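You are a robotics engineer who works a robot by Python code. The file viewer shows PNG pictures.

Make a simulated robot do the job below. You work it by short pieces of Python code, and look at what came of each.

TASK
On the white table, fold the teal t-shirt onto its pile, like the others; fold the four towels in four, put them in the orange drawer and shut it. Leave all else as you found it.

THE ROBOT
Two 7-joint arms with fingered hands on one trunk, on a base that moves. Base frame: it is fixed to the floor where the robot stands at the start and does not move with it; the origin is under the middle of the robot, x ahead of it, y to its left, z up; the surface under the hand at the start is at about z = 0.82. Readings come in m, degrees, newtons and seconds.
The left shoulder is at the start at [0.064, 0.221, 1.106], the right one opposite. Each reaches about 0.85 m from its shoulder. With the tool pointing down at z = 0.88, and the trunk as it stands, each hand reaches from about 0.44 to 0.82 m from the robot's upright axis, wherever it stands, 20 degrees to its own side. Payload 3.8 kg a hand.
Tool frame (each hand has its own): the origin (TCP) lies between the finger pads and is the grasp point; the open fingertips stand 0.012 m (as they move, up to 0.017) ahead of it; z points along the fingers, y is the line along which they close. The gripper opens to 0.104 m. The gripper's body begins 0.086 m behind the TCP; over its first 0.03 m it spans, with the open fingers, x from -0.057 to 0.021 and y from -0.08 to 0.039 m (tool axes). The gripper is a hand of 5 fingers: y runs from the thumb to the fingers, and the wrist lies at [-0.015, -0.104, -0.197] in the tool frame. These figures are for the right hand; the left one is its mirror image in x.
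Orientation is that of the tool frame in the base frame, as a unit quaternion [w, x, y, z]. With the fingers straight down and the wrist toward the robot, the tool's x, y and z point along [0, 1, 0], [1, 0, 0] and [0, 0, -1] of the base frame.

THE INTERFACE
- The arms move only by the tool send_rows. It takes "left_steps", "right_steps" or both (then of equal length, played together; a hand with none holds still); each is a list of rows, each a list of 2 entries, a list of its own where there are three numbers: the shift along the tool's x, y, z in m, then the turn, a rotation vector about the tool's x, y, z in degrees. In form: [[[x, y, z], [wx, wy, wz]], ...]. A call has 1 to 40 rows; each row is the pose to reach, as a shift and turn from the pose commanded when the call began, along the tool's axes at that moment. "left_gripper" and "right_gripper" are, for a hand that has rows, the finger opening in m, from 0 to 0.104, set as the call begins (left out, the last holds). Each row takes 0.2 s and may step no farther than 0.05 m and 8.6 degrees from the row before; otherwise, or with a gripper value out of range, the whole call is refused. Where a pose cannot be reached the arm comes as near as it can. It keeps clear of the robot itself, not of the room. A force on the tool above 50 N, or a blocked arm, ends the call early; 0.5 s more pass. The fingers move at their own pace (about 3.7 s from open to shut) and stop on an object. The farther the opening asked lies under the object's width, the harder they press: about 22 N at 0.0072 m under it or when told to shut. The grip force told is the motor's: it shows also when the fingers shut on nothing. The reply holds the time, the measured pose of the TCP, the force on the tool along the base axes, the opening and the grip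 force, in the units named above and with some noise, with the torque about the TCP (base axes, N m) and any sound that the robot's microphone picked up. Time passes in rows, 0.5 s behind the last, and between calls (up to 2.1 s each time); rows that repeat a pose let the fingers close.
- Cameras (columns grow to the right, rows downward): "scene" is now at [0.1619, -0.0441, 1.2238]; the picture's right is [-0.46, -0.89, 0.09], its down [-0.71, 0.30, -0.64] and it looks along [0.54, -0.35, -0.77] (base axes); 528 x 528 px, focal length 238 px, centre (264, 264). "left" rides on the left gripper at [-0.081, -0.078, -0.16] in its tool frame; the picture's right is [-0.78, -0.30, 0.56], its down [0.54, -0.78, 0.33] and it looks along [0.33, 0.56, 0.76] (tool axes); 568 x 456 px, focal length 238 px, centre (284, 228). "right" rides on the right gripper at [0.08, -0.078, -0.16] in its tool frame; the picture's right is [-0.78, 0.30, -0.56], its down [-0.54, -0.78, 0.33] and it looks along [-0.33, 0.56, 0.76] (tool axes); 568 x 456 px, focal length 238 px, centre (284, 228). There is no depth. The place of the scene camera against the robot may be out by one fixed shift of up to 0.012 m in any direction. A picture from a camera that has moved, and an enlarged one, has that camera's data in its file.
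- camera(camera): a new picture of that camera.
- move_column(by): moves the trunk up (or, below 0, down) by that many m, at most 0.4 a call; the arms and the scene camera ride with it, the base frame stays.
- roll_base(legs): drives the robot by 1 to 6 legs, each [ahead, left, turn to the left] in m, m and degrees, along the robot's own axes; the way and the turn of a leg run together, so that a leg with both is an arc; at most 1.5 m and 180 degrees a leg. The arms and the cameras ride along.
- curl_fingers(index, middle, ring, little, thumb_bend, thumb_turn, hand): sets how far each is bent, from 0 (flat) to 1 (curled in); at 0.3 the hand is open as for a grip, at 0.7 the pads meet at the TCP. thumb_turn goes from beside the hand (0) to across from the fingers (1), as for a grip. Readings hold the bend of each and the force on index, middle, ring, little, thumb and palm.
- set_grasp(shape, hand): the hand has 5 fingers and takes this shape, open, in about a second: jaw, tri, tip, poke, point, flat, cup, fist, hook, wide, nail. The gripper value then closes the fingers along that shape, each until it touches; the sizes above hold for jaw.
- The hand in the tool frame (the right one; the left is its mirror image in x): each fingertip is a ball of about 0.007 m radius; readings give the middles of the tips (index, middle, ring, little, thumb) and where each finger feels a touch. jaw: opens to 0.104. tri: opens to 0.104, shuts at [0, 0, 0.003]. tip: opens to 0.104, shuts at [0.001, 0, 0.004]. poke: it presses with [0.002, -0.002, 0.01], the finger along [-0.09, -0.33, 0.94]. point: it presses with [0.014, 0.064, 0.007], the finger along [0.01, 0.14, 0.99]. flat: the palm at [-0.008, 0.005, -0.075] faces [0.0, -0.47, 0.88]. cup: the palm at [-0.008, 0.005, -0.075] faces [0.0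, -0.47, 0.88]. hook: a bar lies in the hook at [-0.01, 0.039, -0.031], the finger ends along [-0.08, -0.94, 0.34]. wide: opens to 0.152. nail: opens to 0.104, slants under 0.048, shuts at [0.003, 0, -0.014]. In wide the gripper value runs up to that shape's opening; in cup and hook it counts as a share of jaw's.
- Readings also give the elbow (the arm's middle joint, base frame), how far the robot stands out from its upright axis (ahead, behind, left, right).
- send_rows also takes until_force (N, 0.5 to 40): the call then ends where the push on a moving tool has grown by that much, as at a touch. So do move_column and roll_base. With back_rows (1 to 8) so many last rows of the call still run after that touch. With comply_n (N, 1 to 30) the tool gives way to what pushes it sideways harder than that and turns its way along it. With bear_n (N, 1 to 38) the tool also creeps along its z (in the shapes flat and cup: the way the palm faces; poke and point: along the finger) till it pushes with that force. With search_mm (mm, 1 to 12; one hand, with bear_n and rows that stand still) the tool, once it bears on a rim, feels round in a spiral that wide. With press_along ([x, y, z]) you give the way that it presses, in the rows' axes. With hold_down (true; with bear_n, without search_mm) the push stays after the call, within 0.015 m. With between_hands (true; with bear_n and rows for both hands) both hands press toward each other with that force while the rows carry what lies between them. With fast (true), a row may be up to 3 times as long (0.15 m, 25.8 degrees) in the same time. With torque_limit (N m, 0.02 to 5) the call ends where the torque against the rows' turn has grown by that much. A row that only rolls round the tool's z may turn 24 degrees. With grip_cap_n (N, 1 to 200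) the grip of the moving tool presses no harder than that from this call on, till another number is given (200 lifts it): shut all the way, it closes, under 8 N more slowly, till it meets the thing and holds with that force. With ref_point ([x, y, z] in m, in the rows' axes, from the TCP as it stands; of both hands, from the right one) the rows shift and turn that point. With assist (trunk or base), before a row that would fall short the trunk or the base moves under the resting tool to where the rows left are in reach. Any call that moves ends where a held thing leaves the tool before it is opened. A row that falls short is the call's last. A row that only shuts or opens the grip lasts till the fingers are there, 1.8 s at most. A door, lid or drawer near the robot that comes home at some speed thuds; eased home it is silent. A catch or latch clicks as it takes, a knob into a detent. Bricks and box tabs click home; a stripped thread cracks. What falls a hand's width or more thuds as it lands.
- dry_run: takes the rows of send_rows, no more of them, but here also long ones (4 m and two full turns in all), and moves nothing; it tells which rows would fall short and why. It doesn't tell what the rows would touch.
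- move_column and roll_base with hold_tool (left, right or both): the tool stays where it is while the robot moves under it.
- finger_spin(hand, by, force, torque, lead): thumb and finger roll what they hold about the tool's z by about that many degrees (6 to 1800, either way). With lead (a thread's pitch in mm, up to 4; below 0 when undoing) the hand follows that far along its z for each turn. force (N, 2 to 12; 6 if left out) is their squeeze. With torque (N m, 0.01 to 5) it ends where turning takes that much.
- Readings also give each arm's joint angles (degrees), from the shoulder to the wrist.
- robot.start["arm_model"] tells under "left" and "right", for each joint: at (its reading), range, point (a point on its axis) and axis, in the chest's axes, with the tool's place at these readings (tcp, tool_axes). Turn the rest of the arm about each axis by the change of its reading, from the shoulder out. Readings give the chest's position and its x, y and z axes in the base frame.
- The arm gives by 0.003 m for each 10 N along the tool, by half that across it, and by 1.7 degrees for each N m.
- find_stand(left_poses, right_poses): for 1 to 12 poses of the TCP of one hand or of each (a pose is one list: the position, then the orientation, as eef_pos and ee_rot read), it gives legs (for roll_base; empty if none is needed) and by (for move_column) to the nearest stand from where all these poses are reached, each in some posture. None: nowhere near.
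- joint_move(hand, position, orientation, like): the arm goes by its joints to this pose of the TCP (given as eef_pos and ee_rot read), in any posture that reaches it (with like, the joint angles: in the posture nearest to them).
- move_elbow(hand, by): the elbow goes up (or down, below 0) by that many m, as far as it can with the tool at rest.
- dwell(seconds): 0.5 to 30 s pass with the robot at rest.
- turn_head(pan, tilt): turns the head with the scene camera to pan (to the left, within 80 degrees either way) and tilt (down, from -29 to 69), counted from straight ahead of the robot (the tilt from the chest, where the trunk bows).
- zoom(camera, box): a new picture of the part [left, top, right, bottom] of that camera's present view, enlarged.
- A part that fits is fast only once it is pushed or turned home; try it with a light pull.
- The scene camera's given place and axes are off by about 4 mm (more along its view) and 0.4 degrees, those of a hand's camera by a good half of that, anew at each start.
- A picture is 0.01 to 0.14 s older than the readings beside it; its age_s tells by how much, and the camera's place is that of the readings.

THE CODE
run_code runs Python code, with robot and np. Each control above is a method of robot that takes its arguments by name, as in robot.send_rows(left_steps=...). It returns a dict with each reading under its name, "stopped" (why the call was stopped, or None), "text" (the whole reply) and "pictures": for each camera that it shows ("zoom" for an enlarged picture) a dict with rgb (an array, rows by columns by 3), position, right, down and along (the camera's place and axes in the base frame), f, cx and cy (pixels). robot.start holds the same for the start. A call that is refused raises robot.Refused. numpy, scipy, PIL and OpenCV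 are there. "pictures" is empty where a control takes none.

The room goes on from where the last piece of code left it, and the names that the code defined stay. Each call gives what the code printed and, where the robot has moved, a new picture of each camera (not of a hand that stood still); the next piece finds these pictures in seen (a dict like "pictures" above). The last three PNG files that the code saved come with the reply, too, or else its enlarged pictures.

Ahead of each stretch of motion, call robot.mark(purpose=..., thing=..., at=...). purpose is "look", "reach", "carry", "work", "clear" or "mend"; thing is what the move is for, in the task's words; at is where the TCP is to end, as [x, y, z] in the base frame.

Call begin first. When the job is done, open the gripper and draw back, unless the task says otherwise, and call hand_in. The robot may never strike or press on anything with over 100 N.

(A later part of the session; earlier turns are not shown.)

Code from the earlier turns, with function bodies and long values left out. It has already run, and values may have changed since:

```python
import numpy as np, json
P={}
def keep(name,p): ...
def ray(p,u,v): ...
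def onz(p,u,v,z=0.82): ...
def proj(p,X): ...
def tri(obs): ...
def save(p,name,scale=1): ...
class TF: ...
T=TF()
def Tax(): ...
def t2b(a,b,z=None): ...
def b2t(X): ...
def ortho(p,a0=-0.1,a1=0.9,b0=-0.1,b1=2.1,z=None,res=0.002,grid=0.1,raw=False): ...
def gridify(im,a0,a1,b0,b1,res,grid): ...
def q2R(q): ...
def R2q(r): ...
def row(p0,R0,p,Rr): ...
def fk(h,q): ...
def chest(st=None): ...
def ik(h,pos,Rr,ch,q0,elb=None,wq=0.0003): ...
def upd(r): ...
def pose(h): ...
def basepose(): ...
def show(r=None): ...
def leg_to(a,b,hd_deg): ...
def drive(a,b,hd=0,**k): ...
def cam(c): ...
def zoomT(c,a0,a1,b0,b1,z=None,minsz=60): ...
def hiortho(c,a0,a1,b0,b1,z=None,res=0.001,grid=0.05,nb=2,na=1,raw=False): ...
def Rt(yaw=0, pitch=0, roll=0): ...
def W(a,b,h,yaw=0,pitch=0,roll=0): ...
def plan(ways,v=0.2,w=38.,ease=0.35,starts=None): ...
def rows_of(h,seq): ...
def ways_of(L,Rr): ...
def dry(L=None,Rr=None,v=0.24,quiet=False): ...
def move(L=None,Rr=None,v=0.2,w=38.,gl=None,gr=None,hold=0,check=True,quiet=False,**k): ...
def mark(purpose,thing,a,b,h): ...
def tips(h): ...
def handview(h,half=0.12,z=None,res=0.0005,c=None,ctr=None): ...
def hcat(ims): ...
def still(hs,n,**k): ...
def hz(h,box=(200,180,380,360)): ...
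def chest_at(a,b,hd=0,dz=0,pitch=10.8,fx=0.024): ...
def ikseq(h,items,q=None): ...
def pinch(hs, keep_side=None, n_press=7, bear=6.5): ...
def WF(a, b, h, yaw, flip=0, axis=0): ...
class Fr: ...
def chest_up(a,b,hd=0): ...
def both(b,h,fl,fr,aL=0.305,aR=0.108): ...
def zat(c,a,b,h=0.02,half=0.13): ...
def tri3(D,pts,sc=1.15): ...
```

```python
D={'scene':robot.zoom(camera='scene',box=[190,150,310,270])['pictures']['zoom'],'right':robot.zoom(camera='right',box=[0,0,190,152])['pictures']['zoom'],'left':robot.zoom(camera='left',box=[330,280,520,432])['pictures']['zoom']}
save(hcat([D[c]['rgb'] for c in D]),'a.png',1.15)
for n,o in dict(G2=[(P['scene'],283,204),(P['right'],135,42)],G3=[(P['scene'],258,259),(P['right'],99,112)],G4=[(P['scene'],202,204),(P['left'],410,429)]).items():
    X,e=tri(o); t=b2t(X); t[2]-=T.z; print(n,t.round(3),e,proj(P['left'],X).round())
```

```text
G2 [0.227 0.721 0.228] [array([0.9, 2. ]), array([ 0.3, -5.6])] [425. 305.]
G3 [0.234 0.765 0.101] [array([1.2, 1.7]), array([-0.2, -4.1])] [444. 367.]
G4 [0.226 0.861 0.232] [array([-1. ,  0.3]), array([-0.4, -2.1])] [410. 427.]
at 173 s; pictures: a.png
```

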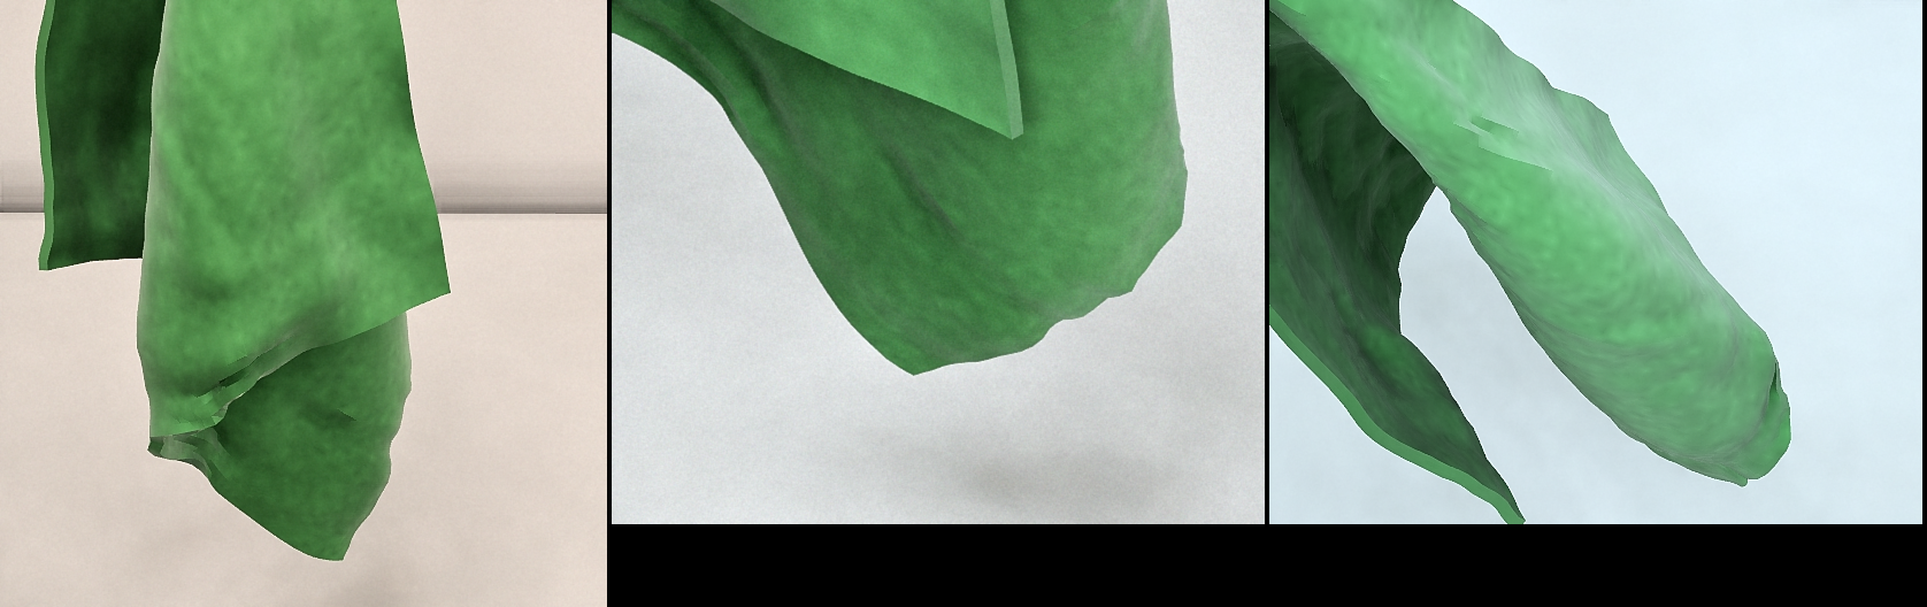

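```python
print('rear',tri3(D,dict(scene=(410,392),right=(1186,178))))
print('rear2',tri3(D,dict(scene=(389,478),right=(1132,292))))
print('G2',tri3(D,dict(scene=(450,292),right=(1017,137),left=(1607,113))))
print('front',tri3(D,dict(scene=(149,445),left=(1745,485))))
mark('reach','green towel',0.214,0.741,0.238)
move(None,[W(0.25,0.675,0.245,30,0,55)],gr=0.036)
cam('scene');cam('right');cam('left')
D={'scene':robot.zoom(camera='scene',box=[210,140,330,260])['pictures']['zoom'],'right':robot.zoom(camera='right',box=[130,150,380,350])['pictures']['zoom'],'left':robot.zoom(camera='left',box=[330,240,520,392])['pictures']['zoom']}
save(hcat([D[c]['rgb'] for c in D]),'a.png',1.15)
```

```text
rear (array([0.298, 0.745, 0.157]), [array([ -8.9, -29.7]), array([-10.5,  42. ])])
rear2 (array([0.295, 0.753, 0.109]), [array([ -7.9, -18. ]), array([-3.9, 25.1])])
G2 (array([0.222, 0.729, 0.224]), [array([0.8, 9.1]), array([  8. , -16.8]), array([3.8, 0.1])])
front (array([0.184, 0.83 , 0.192]), [array([-2.7,  0.8]), array([-1.1, -3.8])])
L T [0.2503 0.8005 1.2705] F [-0.5, -0.1, 0.2] open 0.0 grip 21.7 [0.0, 0.0, 0.1, 0.1, 0.0, 0.0] elb [0.02 1.03 1.13] q [100, 13, -21, 75, 68, -95, -7]
R T [0.2506 0.6744 1.0649] F [-0.5, -0.5, -0.5] open 0.0366 grip 0.0 [0.0, 0.0, 0.0, 0.0, 0.0, 0.0] elb [-0.02  0.4   0.99] q [69, 29, -24, 81, 95, -83, 24]
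base T [-0.324  0.756] hd 0.1 chest [-0.301  0.753  1.112] pitch 10.9 travel [-0.187, 0.27] t 175.7
at 176 s; pictures: scene, right, a.png
```

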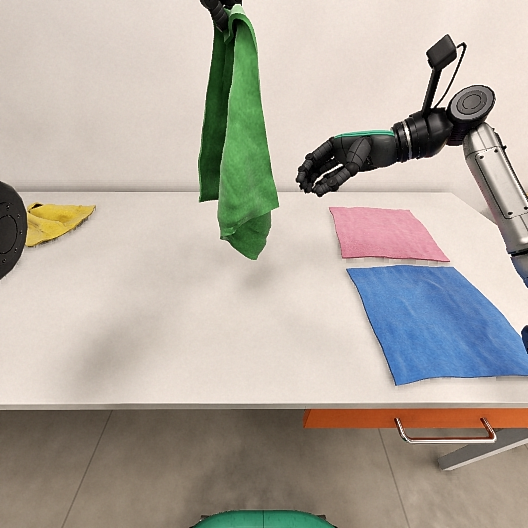

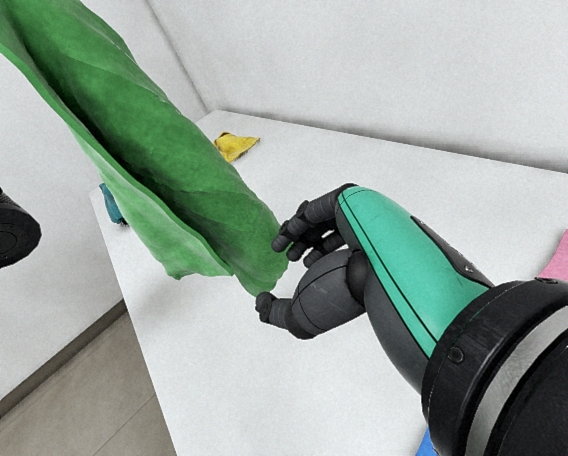

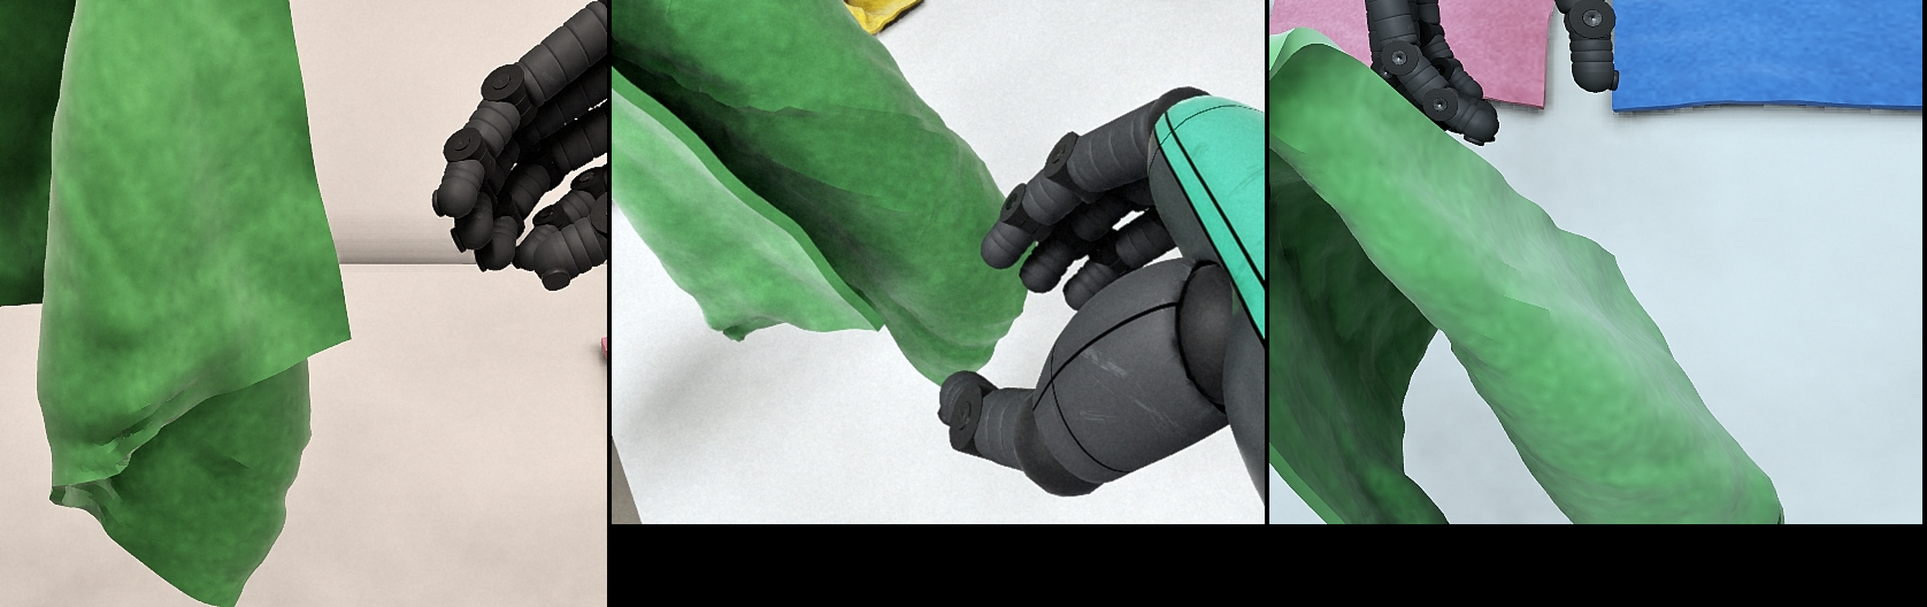

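```python
print('G2',tri3(D,dict(scene=(351,338),right=(881,327),left=(1615,256))))
print('G2 hand cams',tri3(D,dict(right=(881,327),left=(1615,256))))
print('index',tri3(D,dict(scene=(455,205),right=(997,253),left=(1485,125))))
print('thumb',tri3(D,dict(scene=(535,268),right=(960,392),left=(1592,75))))
print((tips('right')-[0,0,T.z]).round(3))
print('front',tri3(D,dict(scene=(52,495),right=(735,337))))
print('mid',tri3(D,dict(scene=(240,385),right=(800,326))))
```

```text
G2 (array([0.222, 0.729, 0.225]), [array([-0. , 10.2]), array([-4.2, -5.7]), array([-4. , -6.5])])
G2 hand cams (array([0.222, 0.73 , 0.22 ]), [array([ 0.1, -0.2]), array([0.3, 0. ])])
index (array([0.265, 0.692, 0.253]), [array([1. , 8.3]), array([-2.9, -8.1]), array([-0. , -3.5])])
thumb (array([0.227, 0.667, 0.249]), [array([8.4, 4.4]), array([-2.9, -9.9]), array([0.7, 1.8])])
[[0.269 0.693 0.248]
 [0.273 0.684 0.234]
 [0.281 0.674 0.223]
 [0.292 0.658 0.217]
 [0.228 0.664 0.243]]
front (array([0.17 , 0.82 , 0.196]), [array([12.5, 13.9]), array([ -4.6, -11.1])])
mid (array([0.2  , 0.763, 0.221]), [array([6. , 7.1]), array([-2.6, -6.7])])
at 176 s; pictures: none, as the robot has not moved
```

```python
mark('reach','green towel',0.208,0.753,0.233)
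move(None,[W(0.232,0.712,0.238,30,0,55),W(0.207,0.753,0.233,30,0,55)],v=0.07,quiet=True)
r=still(['right'],7,right_gripper=0.0); show(r)
cam('scene');cam('right');cam('left')
D={'scene':robot.zoom(camera='scene',box=[210,140,330,260])['pictures']['zoom'],'right':robot.zoom(camera='right',box=[130,150,380,350])['pictures']['zoom'],'left':robot.zoom(camera='left',box=[330,240,520,392])['pictures']['zoom']}
save(hcat([D[c]['rgb'] for c in D]),'a.png',1.15)
```

```text
L T [0.2504 0.8005 1.2704] F [-0.6, -0.1, 0.2] open 0.0 grip 21.8 [0.0, 0.0, 0.0, 0.0, 0.0, 0.0] elb [0.02 1.03 1.13] q [100, 13, -21, 75, 68, -95, -7]
R T [0.2069 0.7532 1.0529] F [-0.2, -0.6, -0.3] open 0.0 grip 22.1 [0.1, 0.0, 0.0, 0.0, 0.0, 0.0] elb [-0.03  0.42  0.97] q [64, 26, -28, 94, 89, -76, 34]
base T [-0.324  0.756] hd 0.1 chest [-0.301  0.753  1.112] pitch 10.9 travel [-0.187, 0.27] t 181.6
at 183 s; pictures: scene, right, a.png
```

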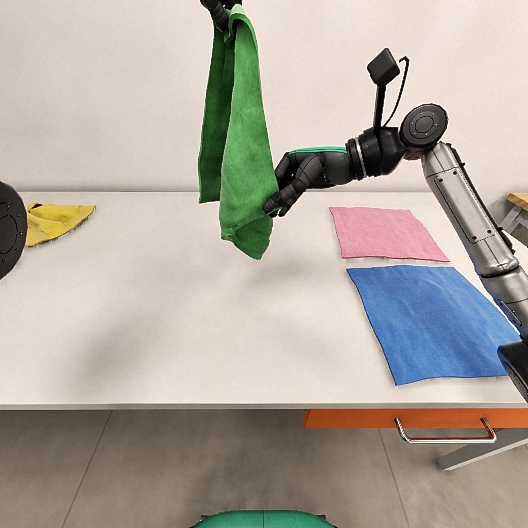

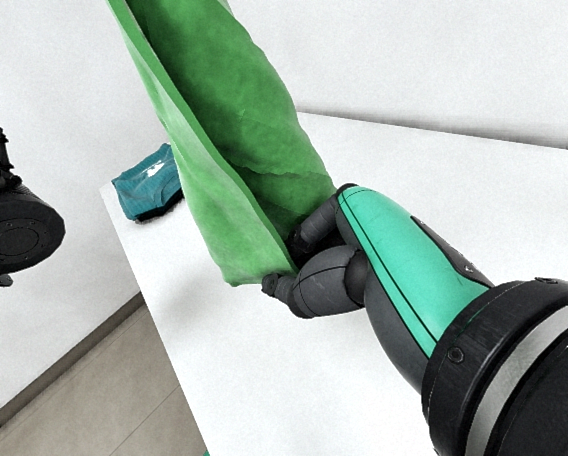

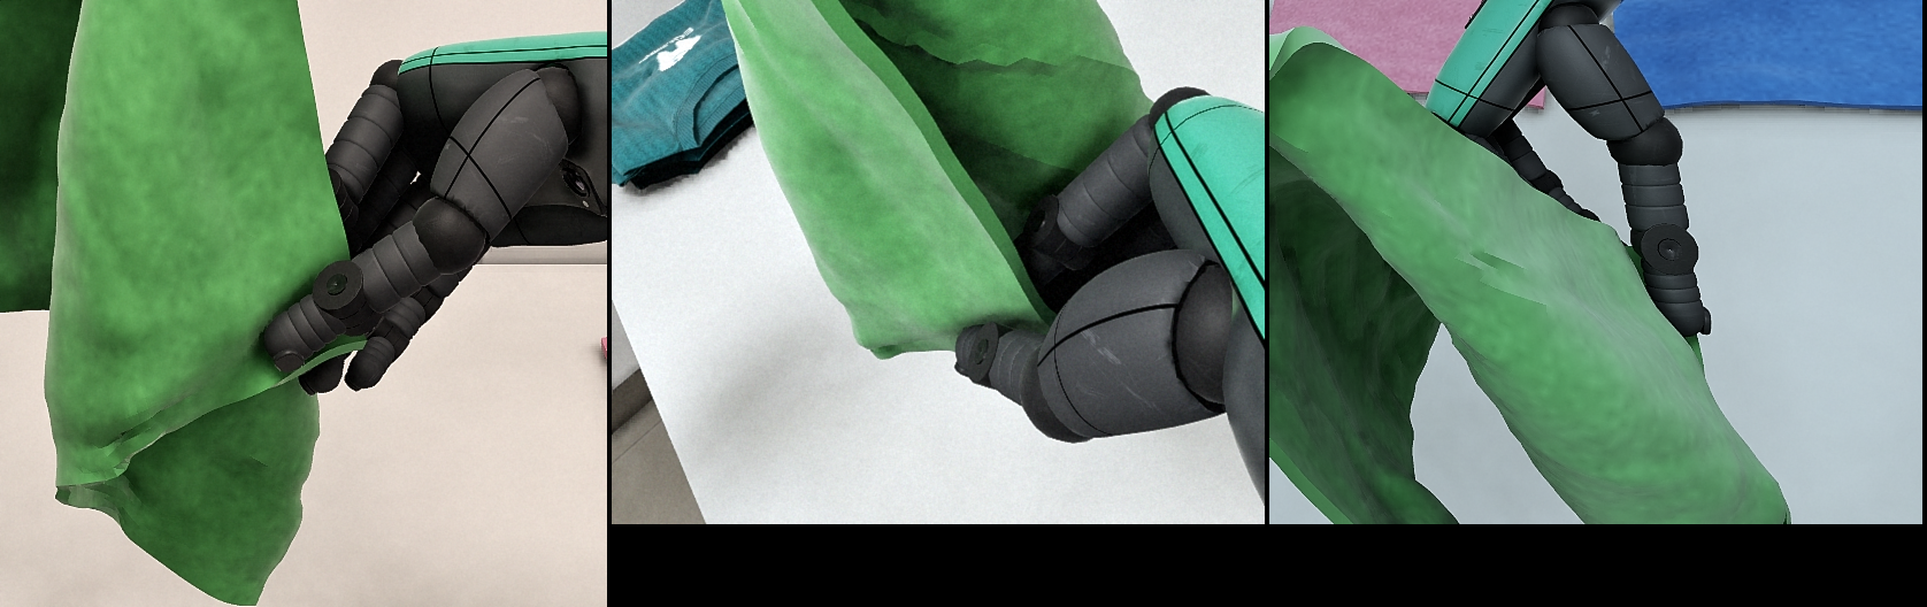

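```python
mark('work','green towel',0.24,0.644,0.33)
Lw=[];Rw=[]
pl,pr=b2t(pose('left')[0]),b2t(pose('right')[0])
for f in (0.33,0.66,1.0):
    ang=np.radians(12+(90-12)*f); half=0.111
    mid=np.array([0.229+0.011*f,0.777-0.022*f,0.342-0.012*f]); da=0.0215*(1-f)
    hh=np.sqrt(half**2-da**2)
    d=np.array([da,hh*np.sin(ang),hh*np.cos(ang)])
    Lw.append(W(*(mid+d),-55+47*f,22-14*f,-15*f)); Rw.append(W(*(mid-d),30-22*f,8*f,55-55*f))
move(Lw,Rw,v=0.12,w=30)
save(robot.zoom(camera='scene',box=[110,0,430,330])['pictures']['zoom'],'a.png',1.5)
```

```text
L T [0.2389 0.8656 1.1495] F [-0.4, 0.2, 0.0] open 0.0 grip 22.1 [0.0, 0.1, 0.1, 0.0, 0.1, 0.0] elb [-0.    1.1   1.05] q [84, 28, -28, 101, 55, -102, 40]
R T [0.2398 0.6437 1.1498] F [-0.2, 0.0, -0.4] open 0.0 grip 22.3 [0.0, 0.1, 0.0, 0.1, 0.0, 0.1] elb [-0.    0.39  1.11] q [98, 33, -46, 101, 56, -102, 42]
base T [-0.324  0.756] hd 0.1 chest [-0.301  0.753  1.113] pitch 10.9 travel [-0.187, 0.27] t 185.4
at 186 s; pictures: scene, right, left, a.png
```

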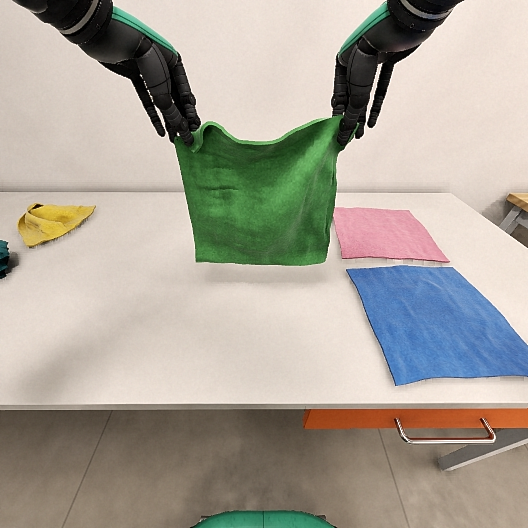

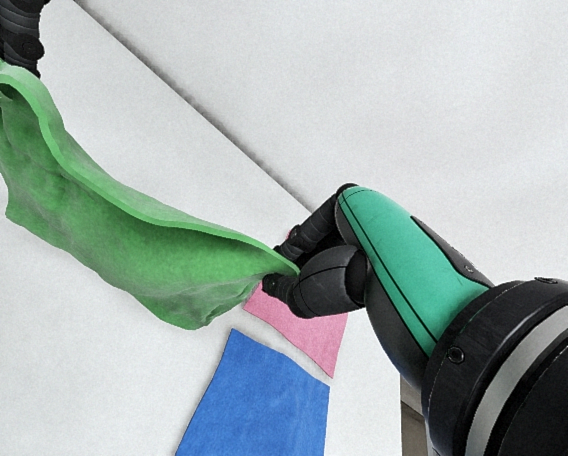

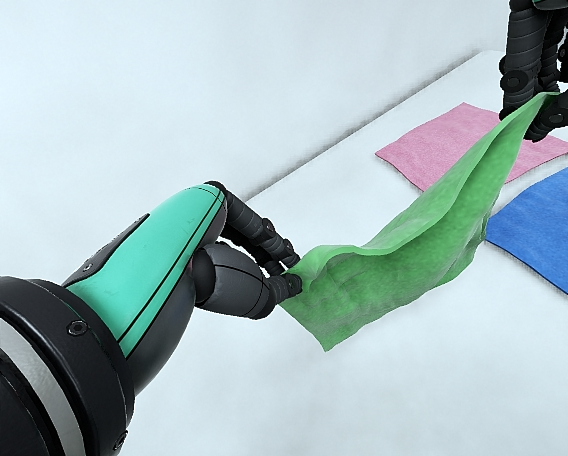

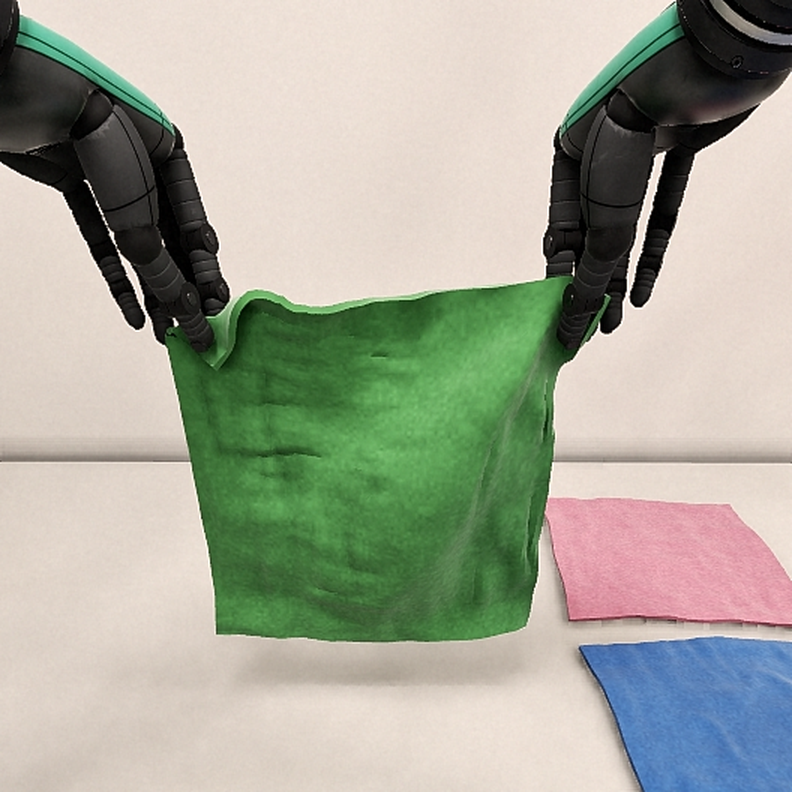

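```python
for c in('scene','left','right'): cam(c)
D={'scene':robot.zoom(camera='scene',box=[170,110,370,310])['pictures']['zoom'],'right':robot.zoom(camera='right',box=[0,120,310,370])['pictures']['zoom'],'left':robot.zoom(camera='left',box=[270,150,560,382])['pictures']['zoom']}
save(hcat([D[c]['rgb'] for c in D]),'a.png',1.15)
def trip(**o):
    X,e=tri([(P[c],u,v) for c,(u,v) in o.items()]); t=b2t(X); t[2]-=T.z; return t.round(3),e
print(trip(scene=(197,261),left=(326,351),right=(6,217)))
print(trip(scene=(325,262),right=(208,327)))
```

```text
(array([0.23 , 0.894, 0.102]), [array([-0.4,  0.8]), array([ 2.3, -0.5]), array([-0.6, -3.3])])
(array([0.253, 0.615, 0.083]), [array([ 3.1, -0.2]), array([-3.2, -2.6])])
at 187 s; pictures: a.png
```

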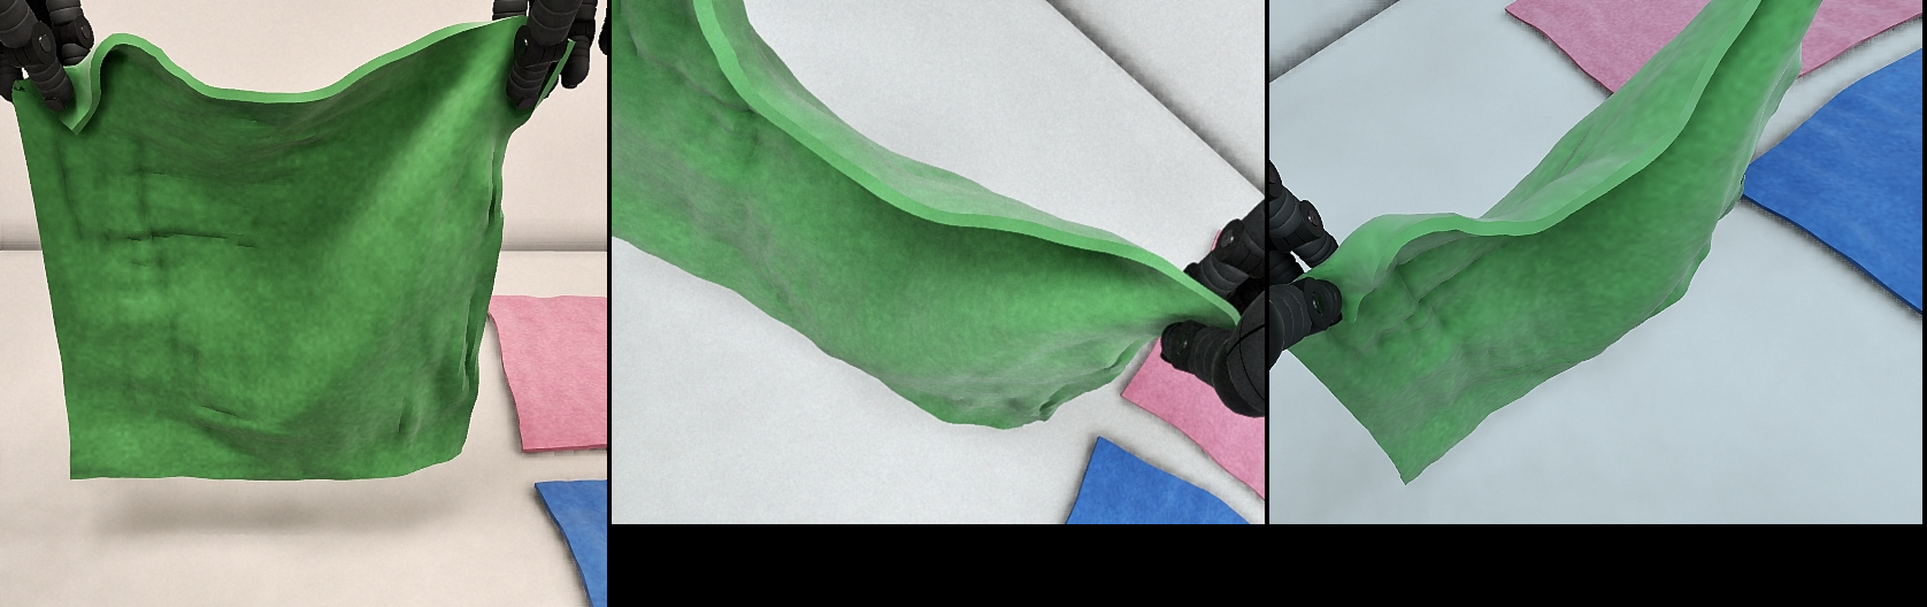

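```python
def pair(a,h,pitch,bc=0.755,half=0.115,yaw=10,rl=-12,rr=0,dhr=0.006): return W(a,bc+half,h,-yaw,pitch,rl),W(a,bc-half,h+dhr,yaw,pitch,rr)
seq=[pair(0.28,0.27,10),pair(0.265,0.235,12),pair(0.18,0.175,8),pair(0.085,0.115,-5)]
seq2=[pair(0.115,0.112,-18),pair(0.165,0.085,-32),pair(0.205,0.04,-42)]
dry([s[0] for s in seq+seq2],[s[1] for s in seq+seq2])
mark('work','green towel',0.085,0.64,0.12)
move([s[0] for s in seq],[s[1] for s in seq],v=0.11)
save(hiortho('scene',-0.05,0.5,0.5,1.05,z=0.827,nb=1),'a.png',1.4)
save(hcat([hiortho(c,-0.05,0.45,0.5,1.0,z=0.825,nb=1) for c in('left','right')]),'b.png',1.3)
```

```text
DRY 14 every row is in reach
L T [0.0852 0.8705 0.935 ] F [-0.5, 0.2, 0.4] open 0.0 grip 22.0 [0.0, 0.0, 0.0, 0.0, 0.0, 0.0] elb [-0.12  1.18  0.94] q [45, 46, -26, 139, 55, -98, 53]
R T [0.0837 0.6405 0.9411] F [-0.1, -0.4, 0.0] open 0.0 grip 21.4 [0.0, 0.0, 0.0, 0.0, 0.0, 0.0] elb [-0.08  0.32  1.02] q [70, 52, -50, 138, 58, -100, 61]
base T [-0.324  0.756] hd 0.1 chest [-0.301  0.753  1.112] pitch 10.9 travel [-0.187, 0.27] t 191.1
at 191 s; pictures: scene, right, left, a.png, b.png
```

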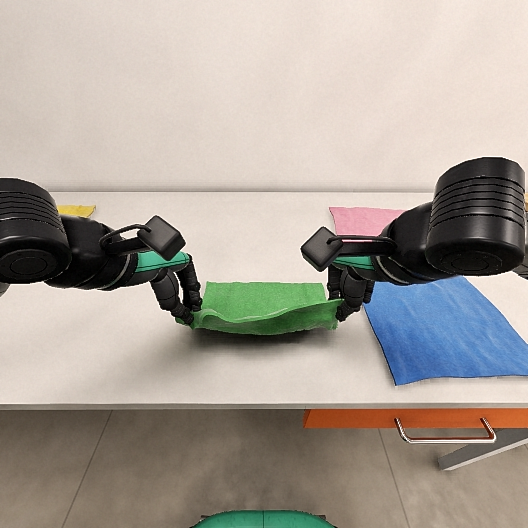

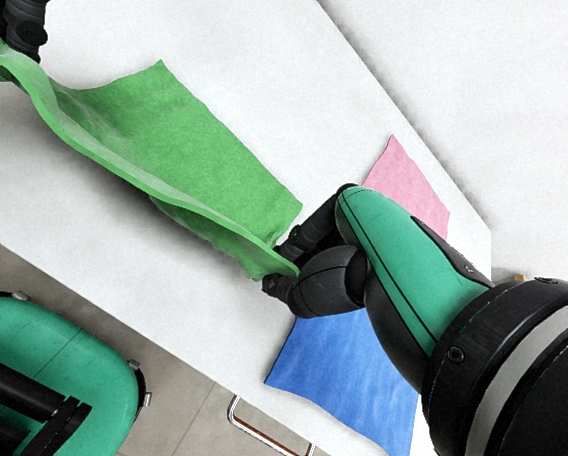

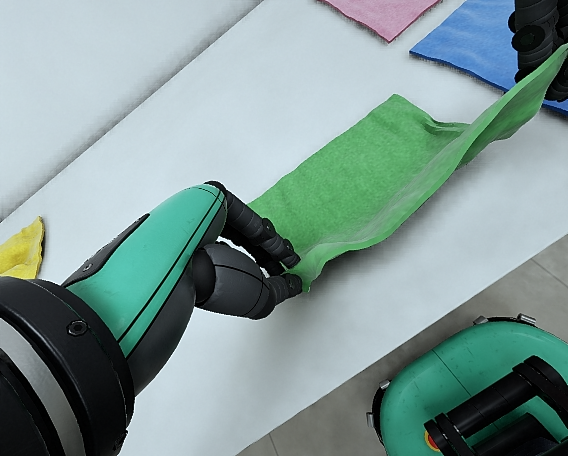

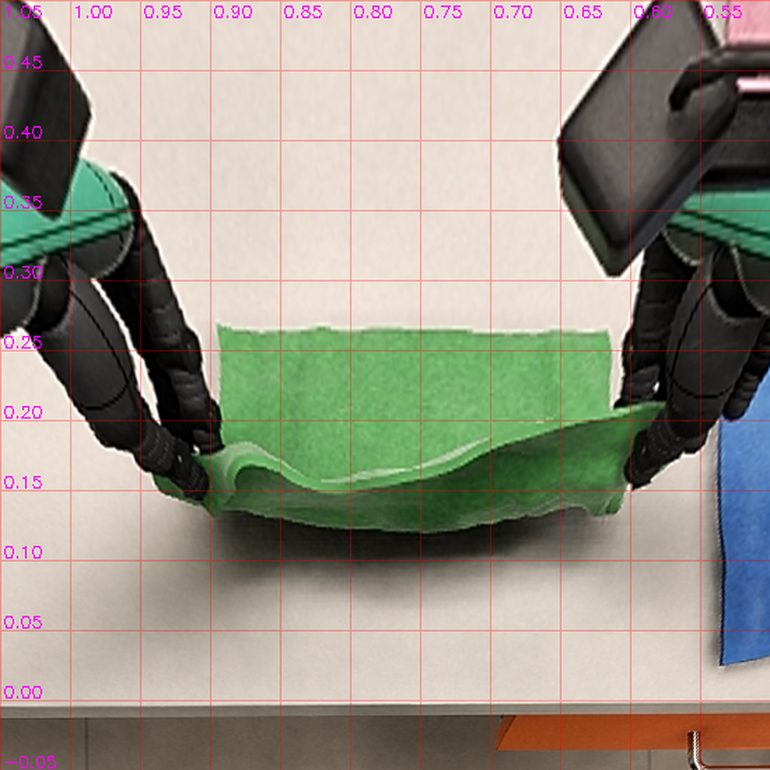

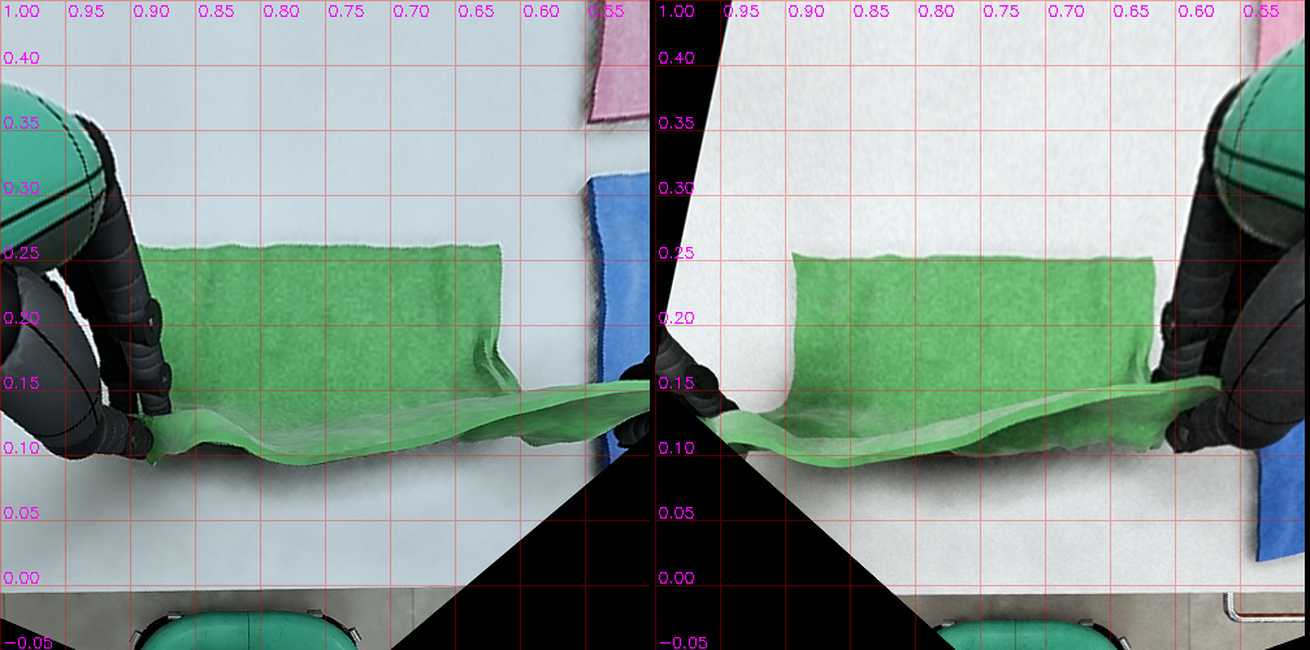

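```python
mark('work','green towel',0.215,0.636,0.04)
Lw=[W(0.115,0.87,0.10,-10,-16,-10),W(0.165,0.87,0.078,-10,-30,-6),W(0.20,0.87,0.04,-10,-40,-4)]
Rw=[W(0.118,0.638,0.112,10,-16,0),W(0.172,0.637,0.088,10,-30,0),W(0.214,0.636,0.04,10,-40,0)]
move(Lw,Rw,v=0.09)
save(hiortho('scene',-0.05,0.5,0.5,1.05,z=0.832,nb=1),'a.png',1.4)
save(hcat([hiortho(c,-0.05,0.45,0.5,1.0,z=0.83,nb=1) for c in('left','right')]),'b.png',1.3)
```

```text
L T [0.2009 0.87   0.8597] F [-0.8, 0.0, 0.0] open 0.0 grip 22.1 [0.0, 0.0, 0.1, 0.1, 0.0, 0.0] elb [-0.01  1.08  1.01] q [77, 26, -57, 78, 68, -105, 35]
R T [0.2146 0.6362 0.8607] F [-0.3, -0.2, -0.2] open 0.0 grip 21.8 [0.0, 0.1, 0.0, 0.1, 0.2, 0.0] elb [0.   0.43 1.03] q [82, 25, -64, 74, 70, -104, 32]
base T [-0.324  0.756] hd 0.1 chest [-0.301  0.753  1.112] pitch 11.0 travel [-0.187, 0.27] t 194.1
at 194 s; pictures: scene, right, left, a.png, b.png
```

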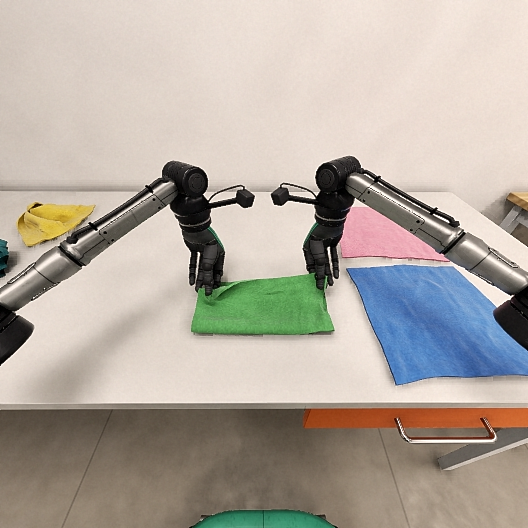

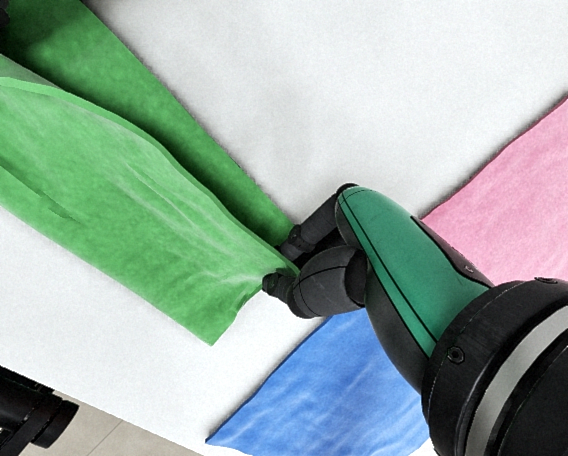

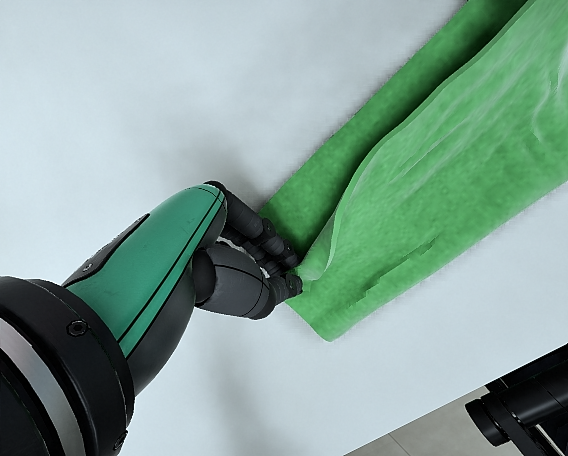

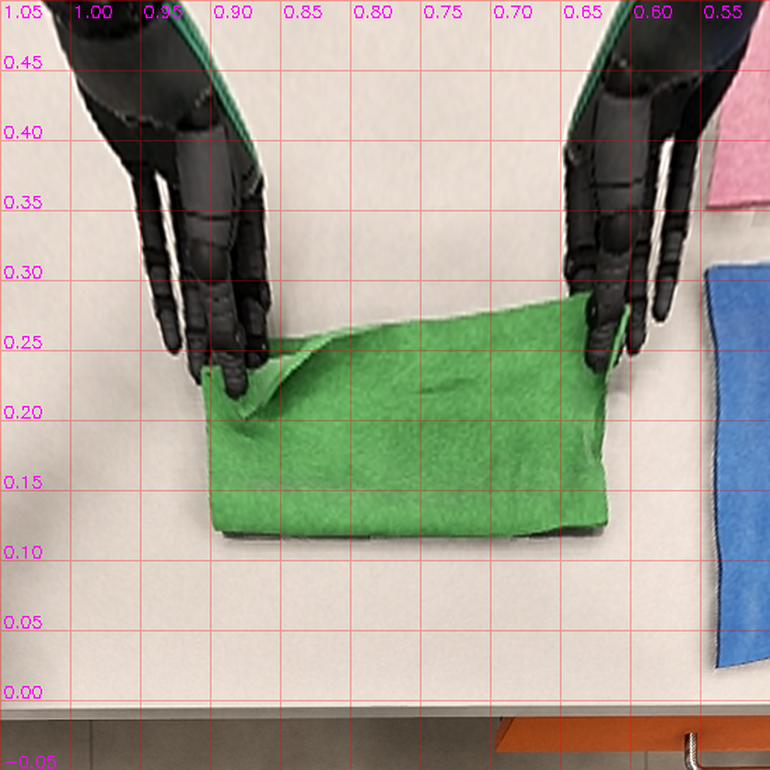

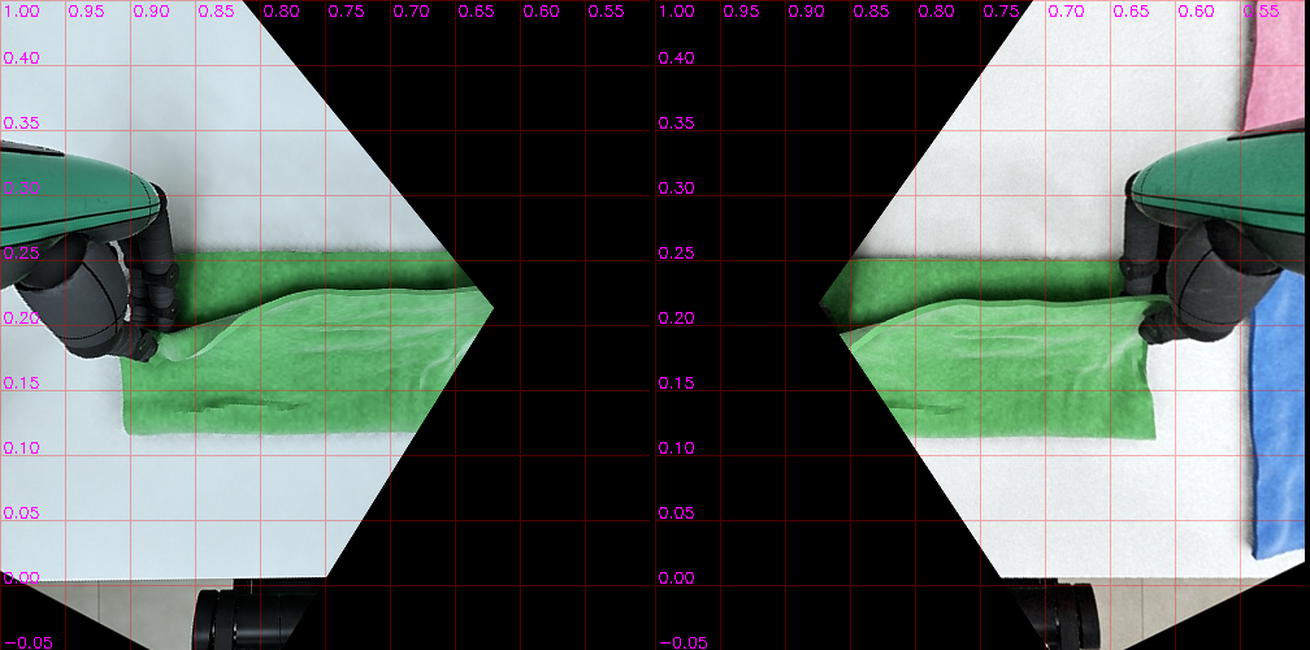

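```python
mark('clear','green towel',0.28,0.6,0.1)
move(W(0.213,0.869,0.043,-10,-40,-4),W(0.226,0.636,0.043,10,-40,0),v=0.02,gl=0.04,gr=0.04,hold=2,quiet=True)
move([W(0.25,0.875,0.05,-12,-28,-2),W(0.265,0.905,0.085,-35,-8,0)],[W(0.262,0.632,0.05,10,-28,0),W(0.28,0.59,0.12,15,-8,0)],v=0.15)
save(hiortho('scene',-0.05,0.5,0.5,1.05,z=0.83,nb=1),'a.png',1.4)
save(hcat([hiortho(c,0.0,0.4,0.55,1.0,z=0.828,nb=1) for c in('left','right')]),'b.png',1.3)
```

```text
L T [0.2649 0.9047 0.905 ] F [-0.6, 0.1, 0.2] open 0.0411 grip 0.0 [0.0, 0.0, 0.0, 0.0, 0.1, 0.0] elb [-0.04  1.14  1.01] q [73, 40, -50, 92, 66, -81, 5]
R T [0.28   0.5895 0.9403] F [0.0, -0.4, -0.1] open 0.0411 grip 0.1 [0.2, 0.1, 0.0, 0.1, 0.0, 0.0] elb [-0.03  0.36  1.04] q [82, 41, -57, 92, 62, -84, 28]
base T [-0.324  0.756] hd 0.1 chest [-0.301  0.753  1.113] pitch 10.9 travel [-0.187, 0.27] t 197.8
at 198 s; pictures: scene, right, left, a.png, b.png
```

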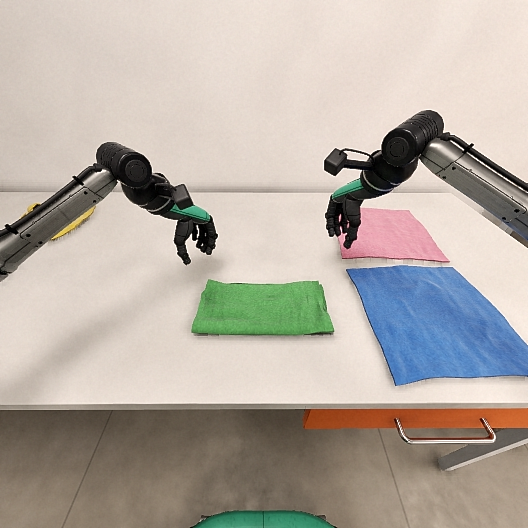

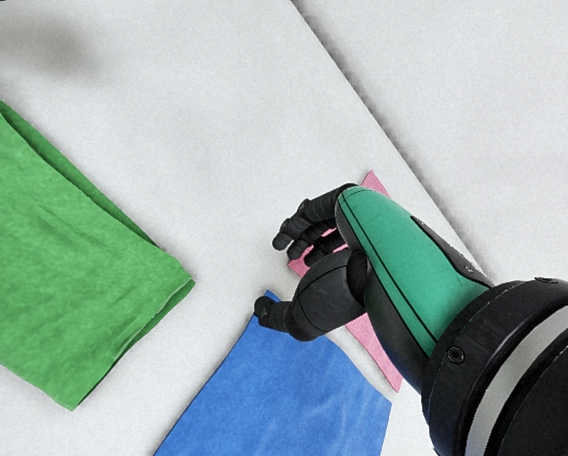

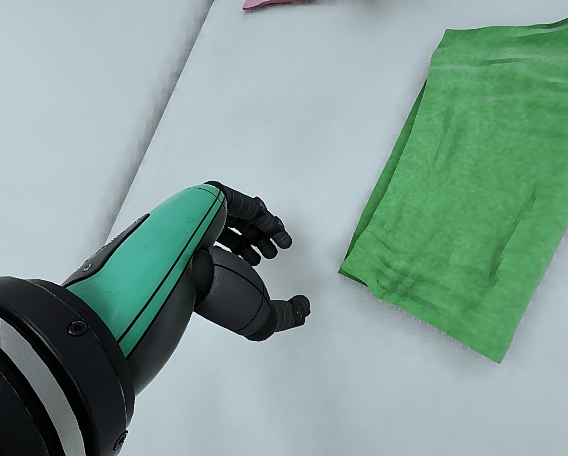

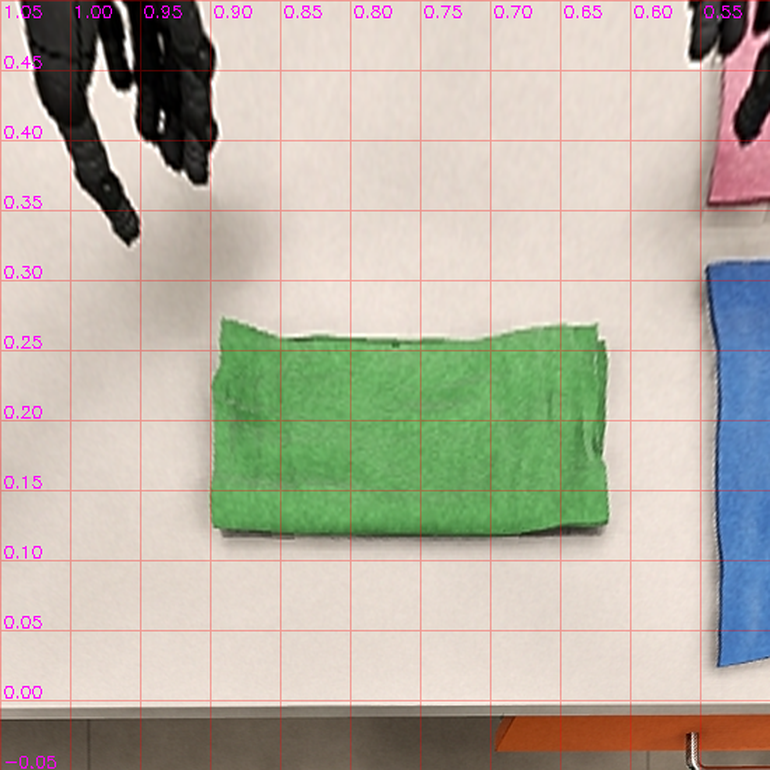

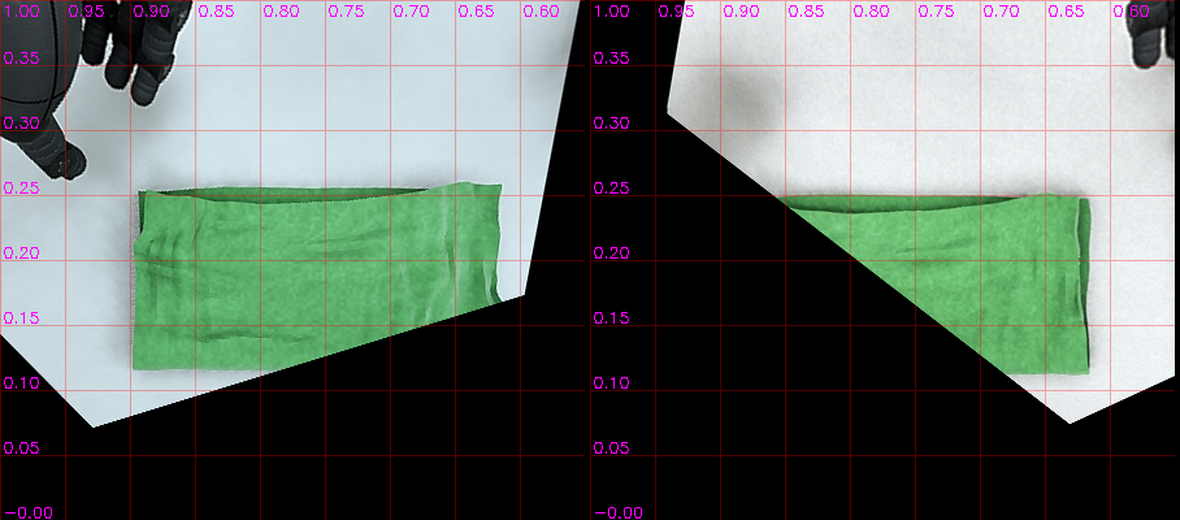

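```python
mark('reach','green towel',0.19,0.876,0.014)
dry([W(0.19,0.876,0.03,-85,4),W(0.19,0.76,0.11,-85,-20),W(0.19,0.66,0.045,-85,-42)],None)
move([W(0.205,0.882,0.07,-78,3),W(0.19,0.876,0.03,-87,4)],[W(0.23,0.47,0.14,15),W(0.20,0.43,0.15,15)],v=0.16,gl=0.045,quiet=True)
save(handview('left',z=0.829),'a.png',1.3)
```

```text
DRY 14 left hand would fall short: row 13, 14 (row 13: the arm would meet the other arm; short by 0.007 m and 1.0 degrees; the last pose is in reach with the trunk moved by -0.15 m; with assist the robot looks for a place from which the rows are in reach)
at 200 s; pictures: scene, right, left, a.png
```

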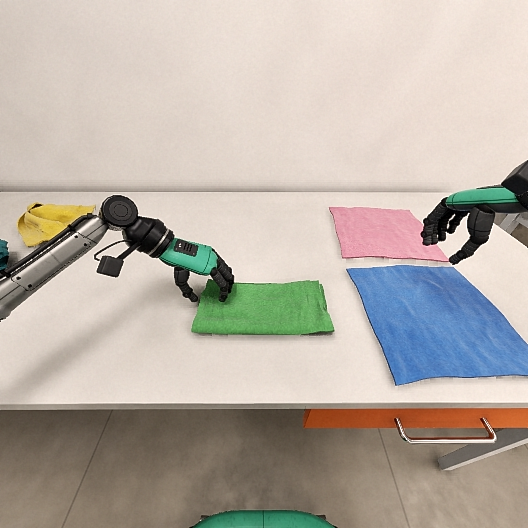

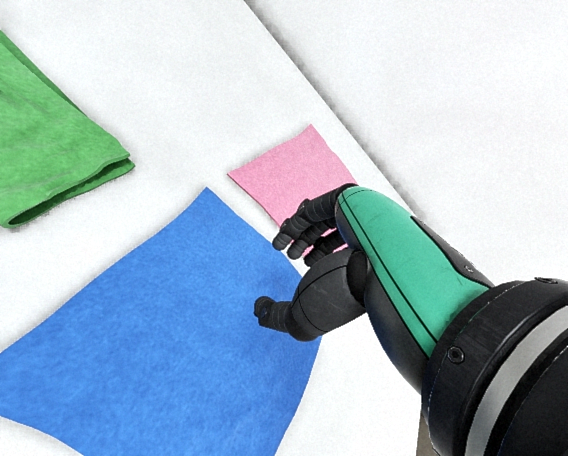

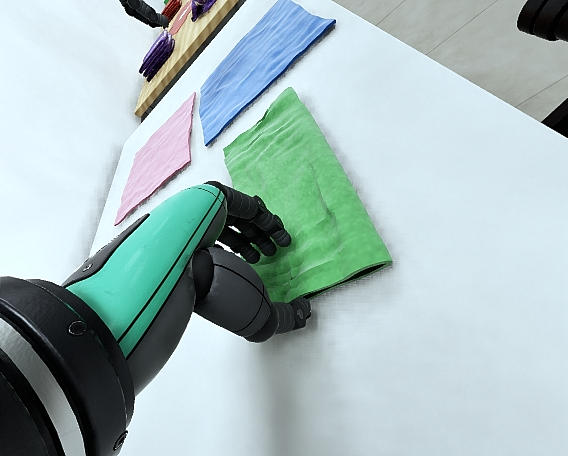

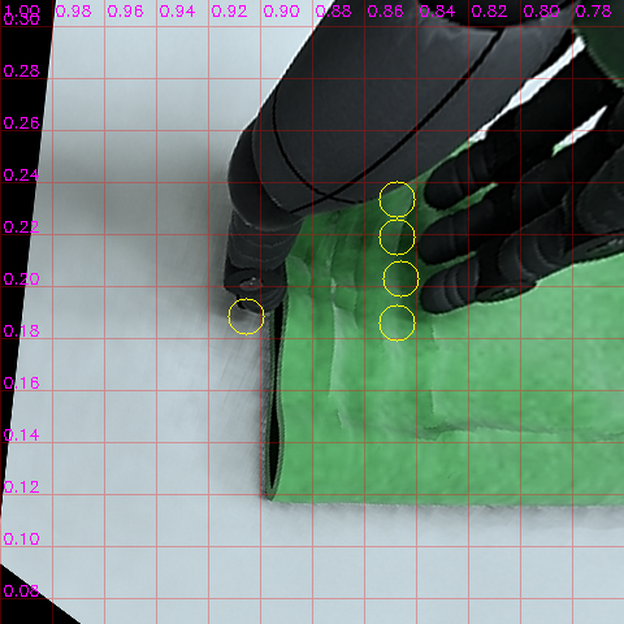

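```python
pinch(['left'],{'left':+1},n_press=8)
save(hz('left'),'a.png',1.3)
save(robot.zoom(camera='scene',box=[160,240,280,360])['pictures']['zoom'],'b.png',1.3)
```

```text
left pressed at [0.1903 0.8741 0.8337] [-0.8, 1.0, 6.2]
L T [0.1921 0.8522 0.836 ] F [-1.1, 1.1, 5.4] open 0.0 grip 22.3 [0.1, 0.0, 0.1, 0.1, 0.0, 0.1] elb [-0.07  1.15  0.96] q [60, 40, -47, 93, 90, -76, -50]
R T [0.1998 0.4305 0.9698] F [0.0, -0.4, 0.0] open 0.0411 grip 0.0 [0.1, 0.1, 0.0, 0.0, 0.1, 0.0] elb [-0.18  0.25  1.08] q [70, 79, -45, 112, 79, -69, 17]
base T [-0.324  0.756] hd 0.1 chest [-0.302  0.753  1.112] pitch 10.9 travel [-0.187, 0.27] t 204.9
at 205 s; pictures: scene, left, a.png, b.png
```

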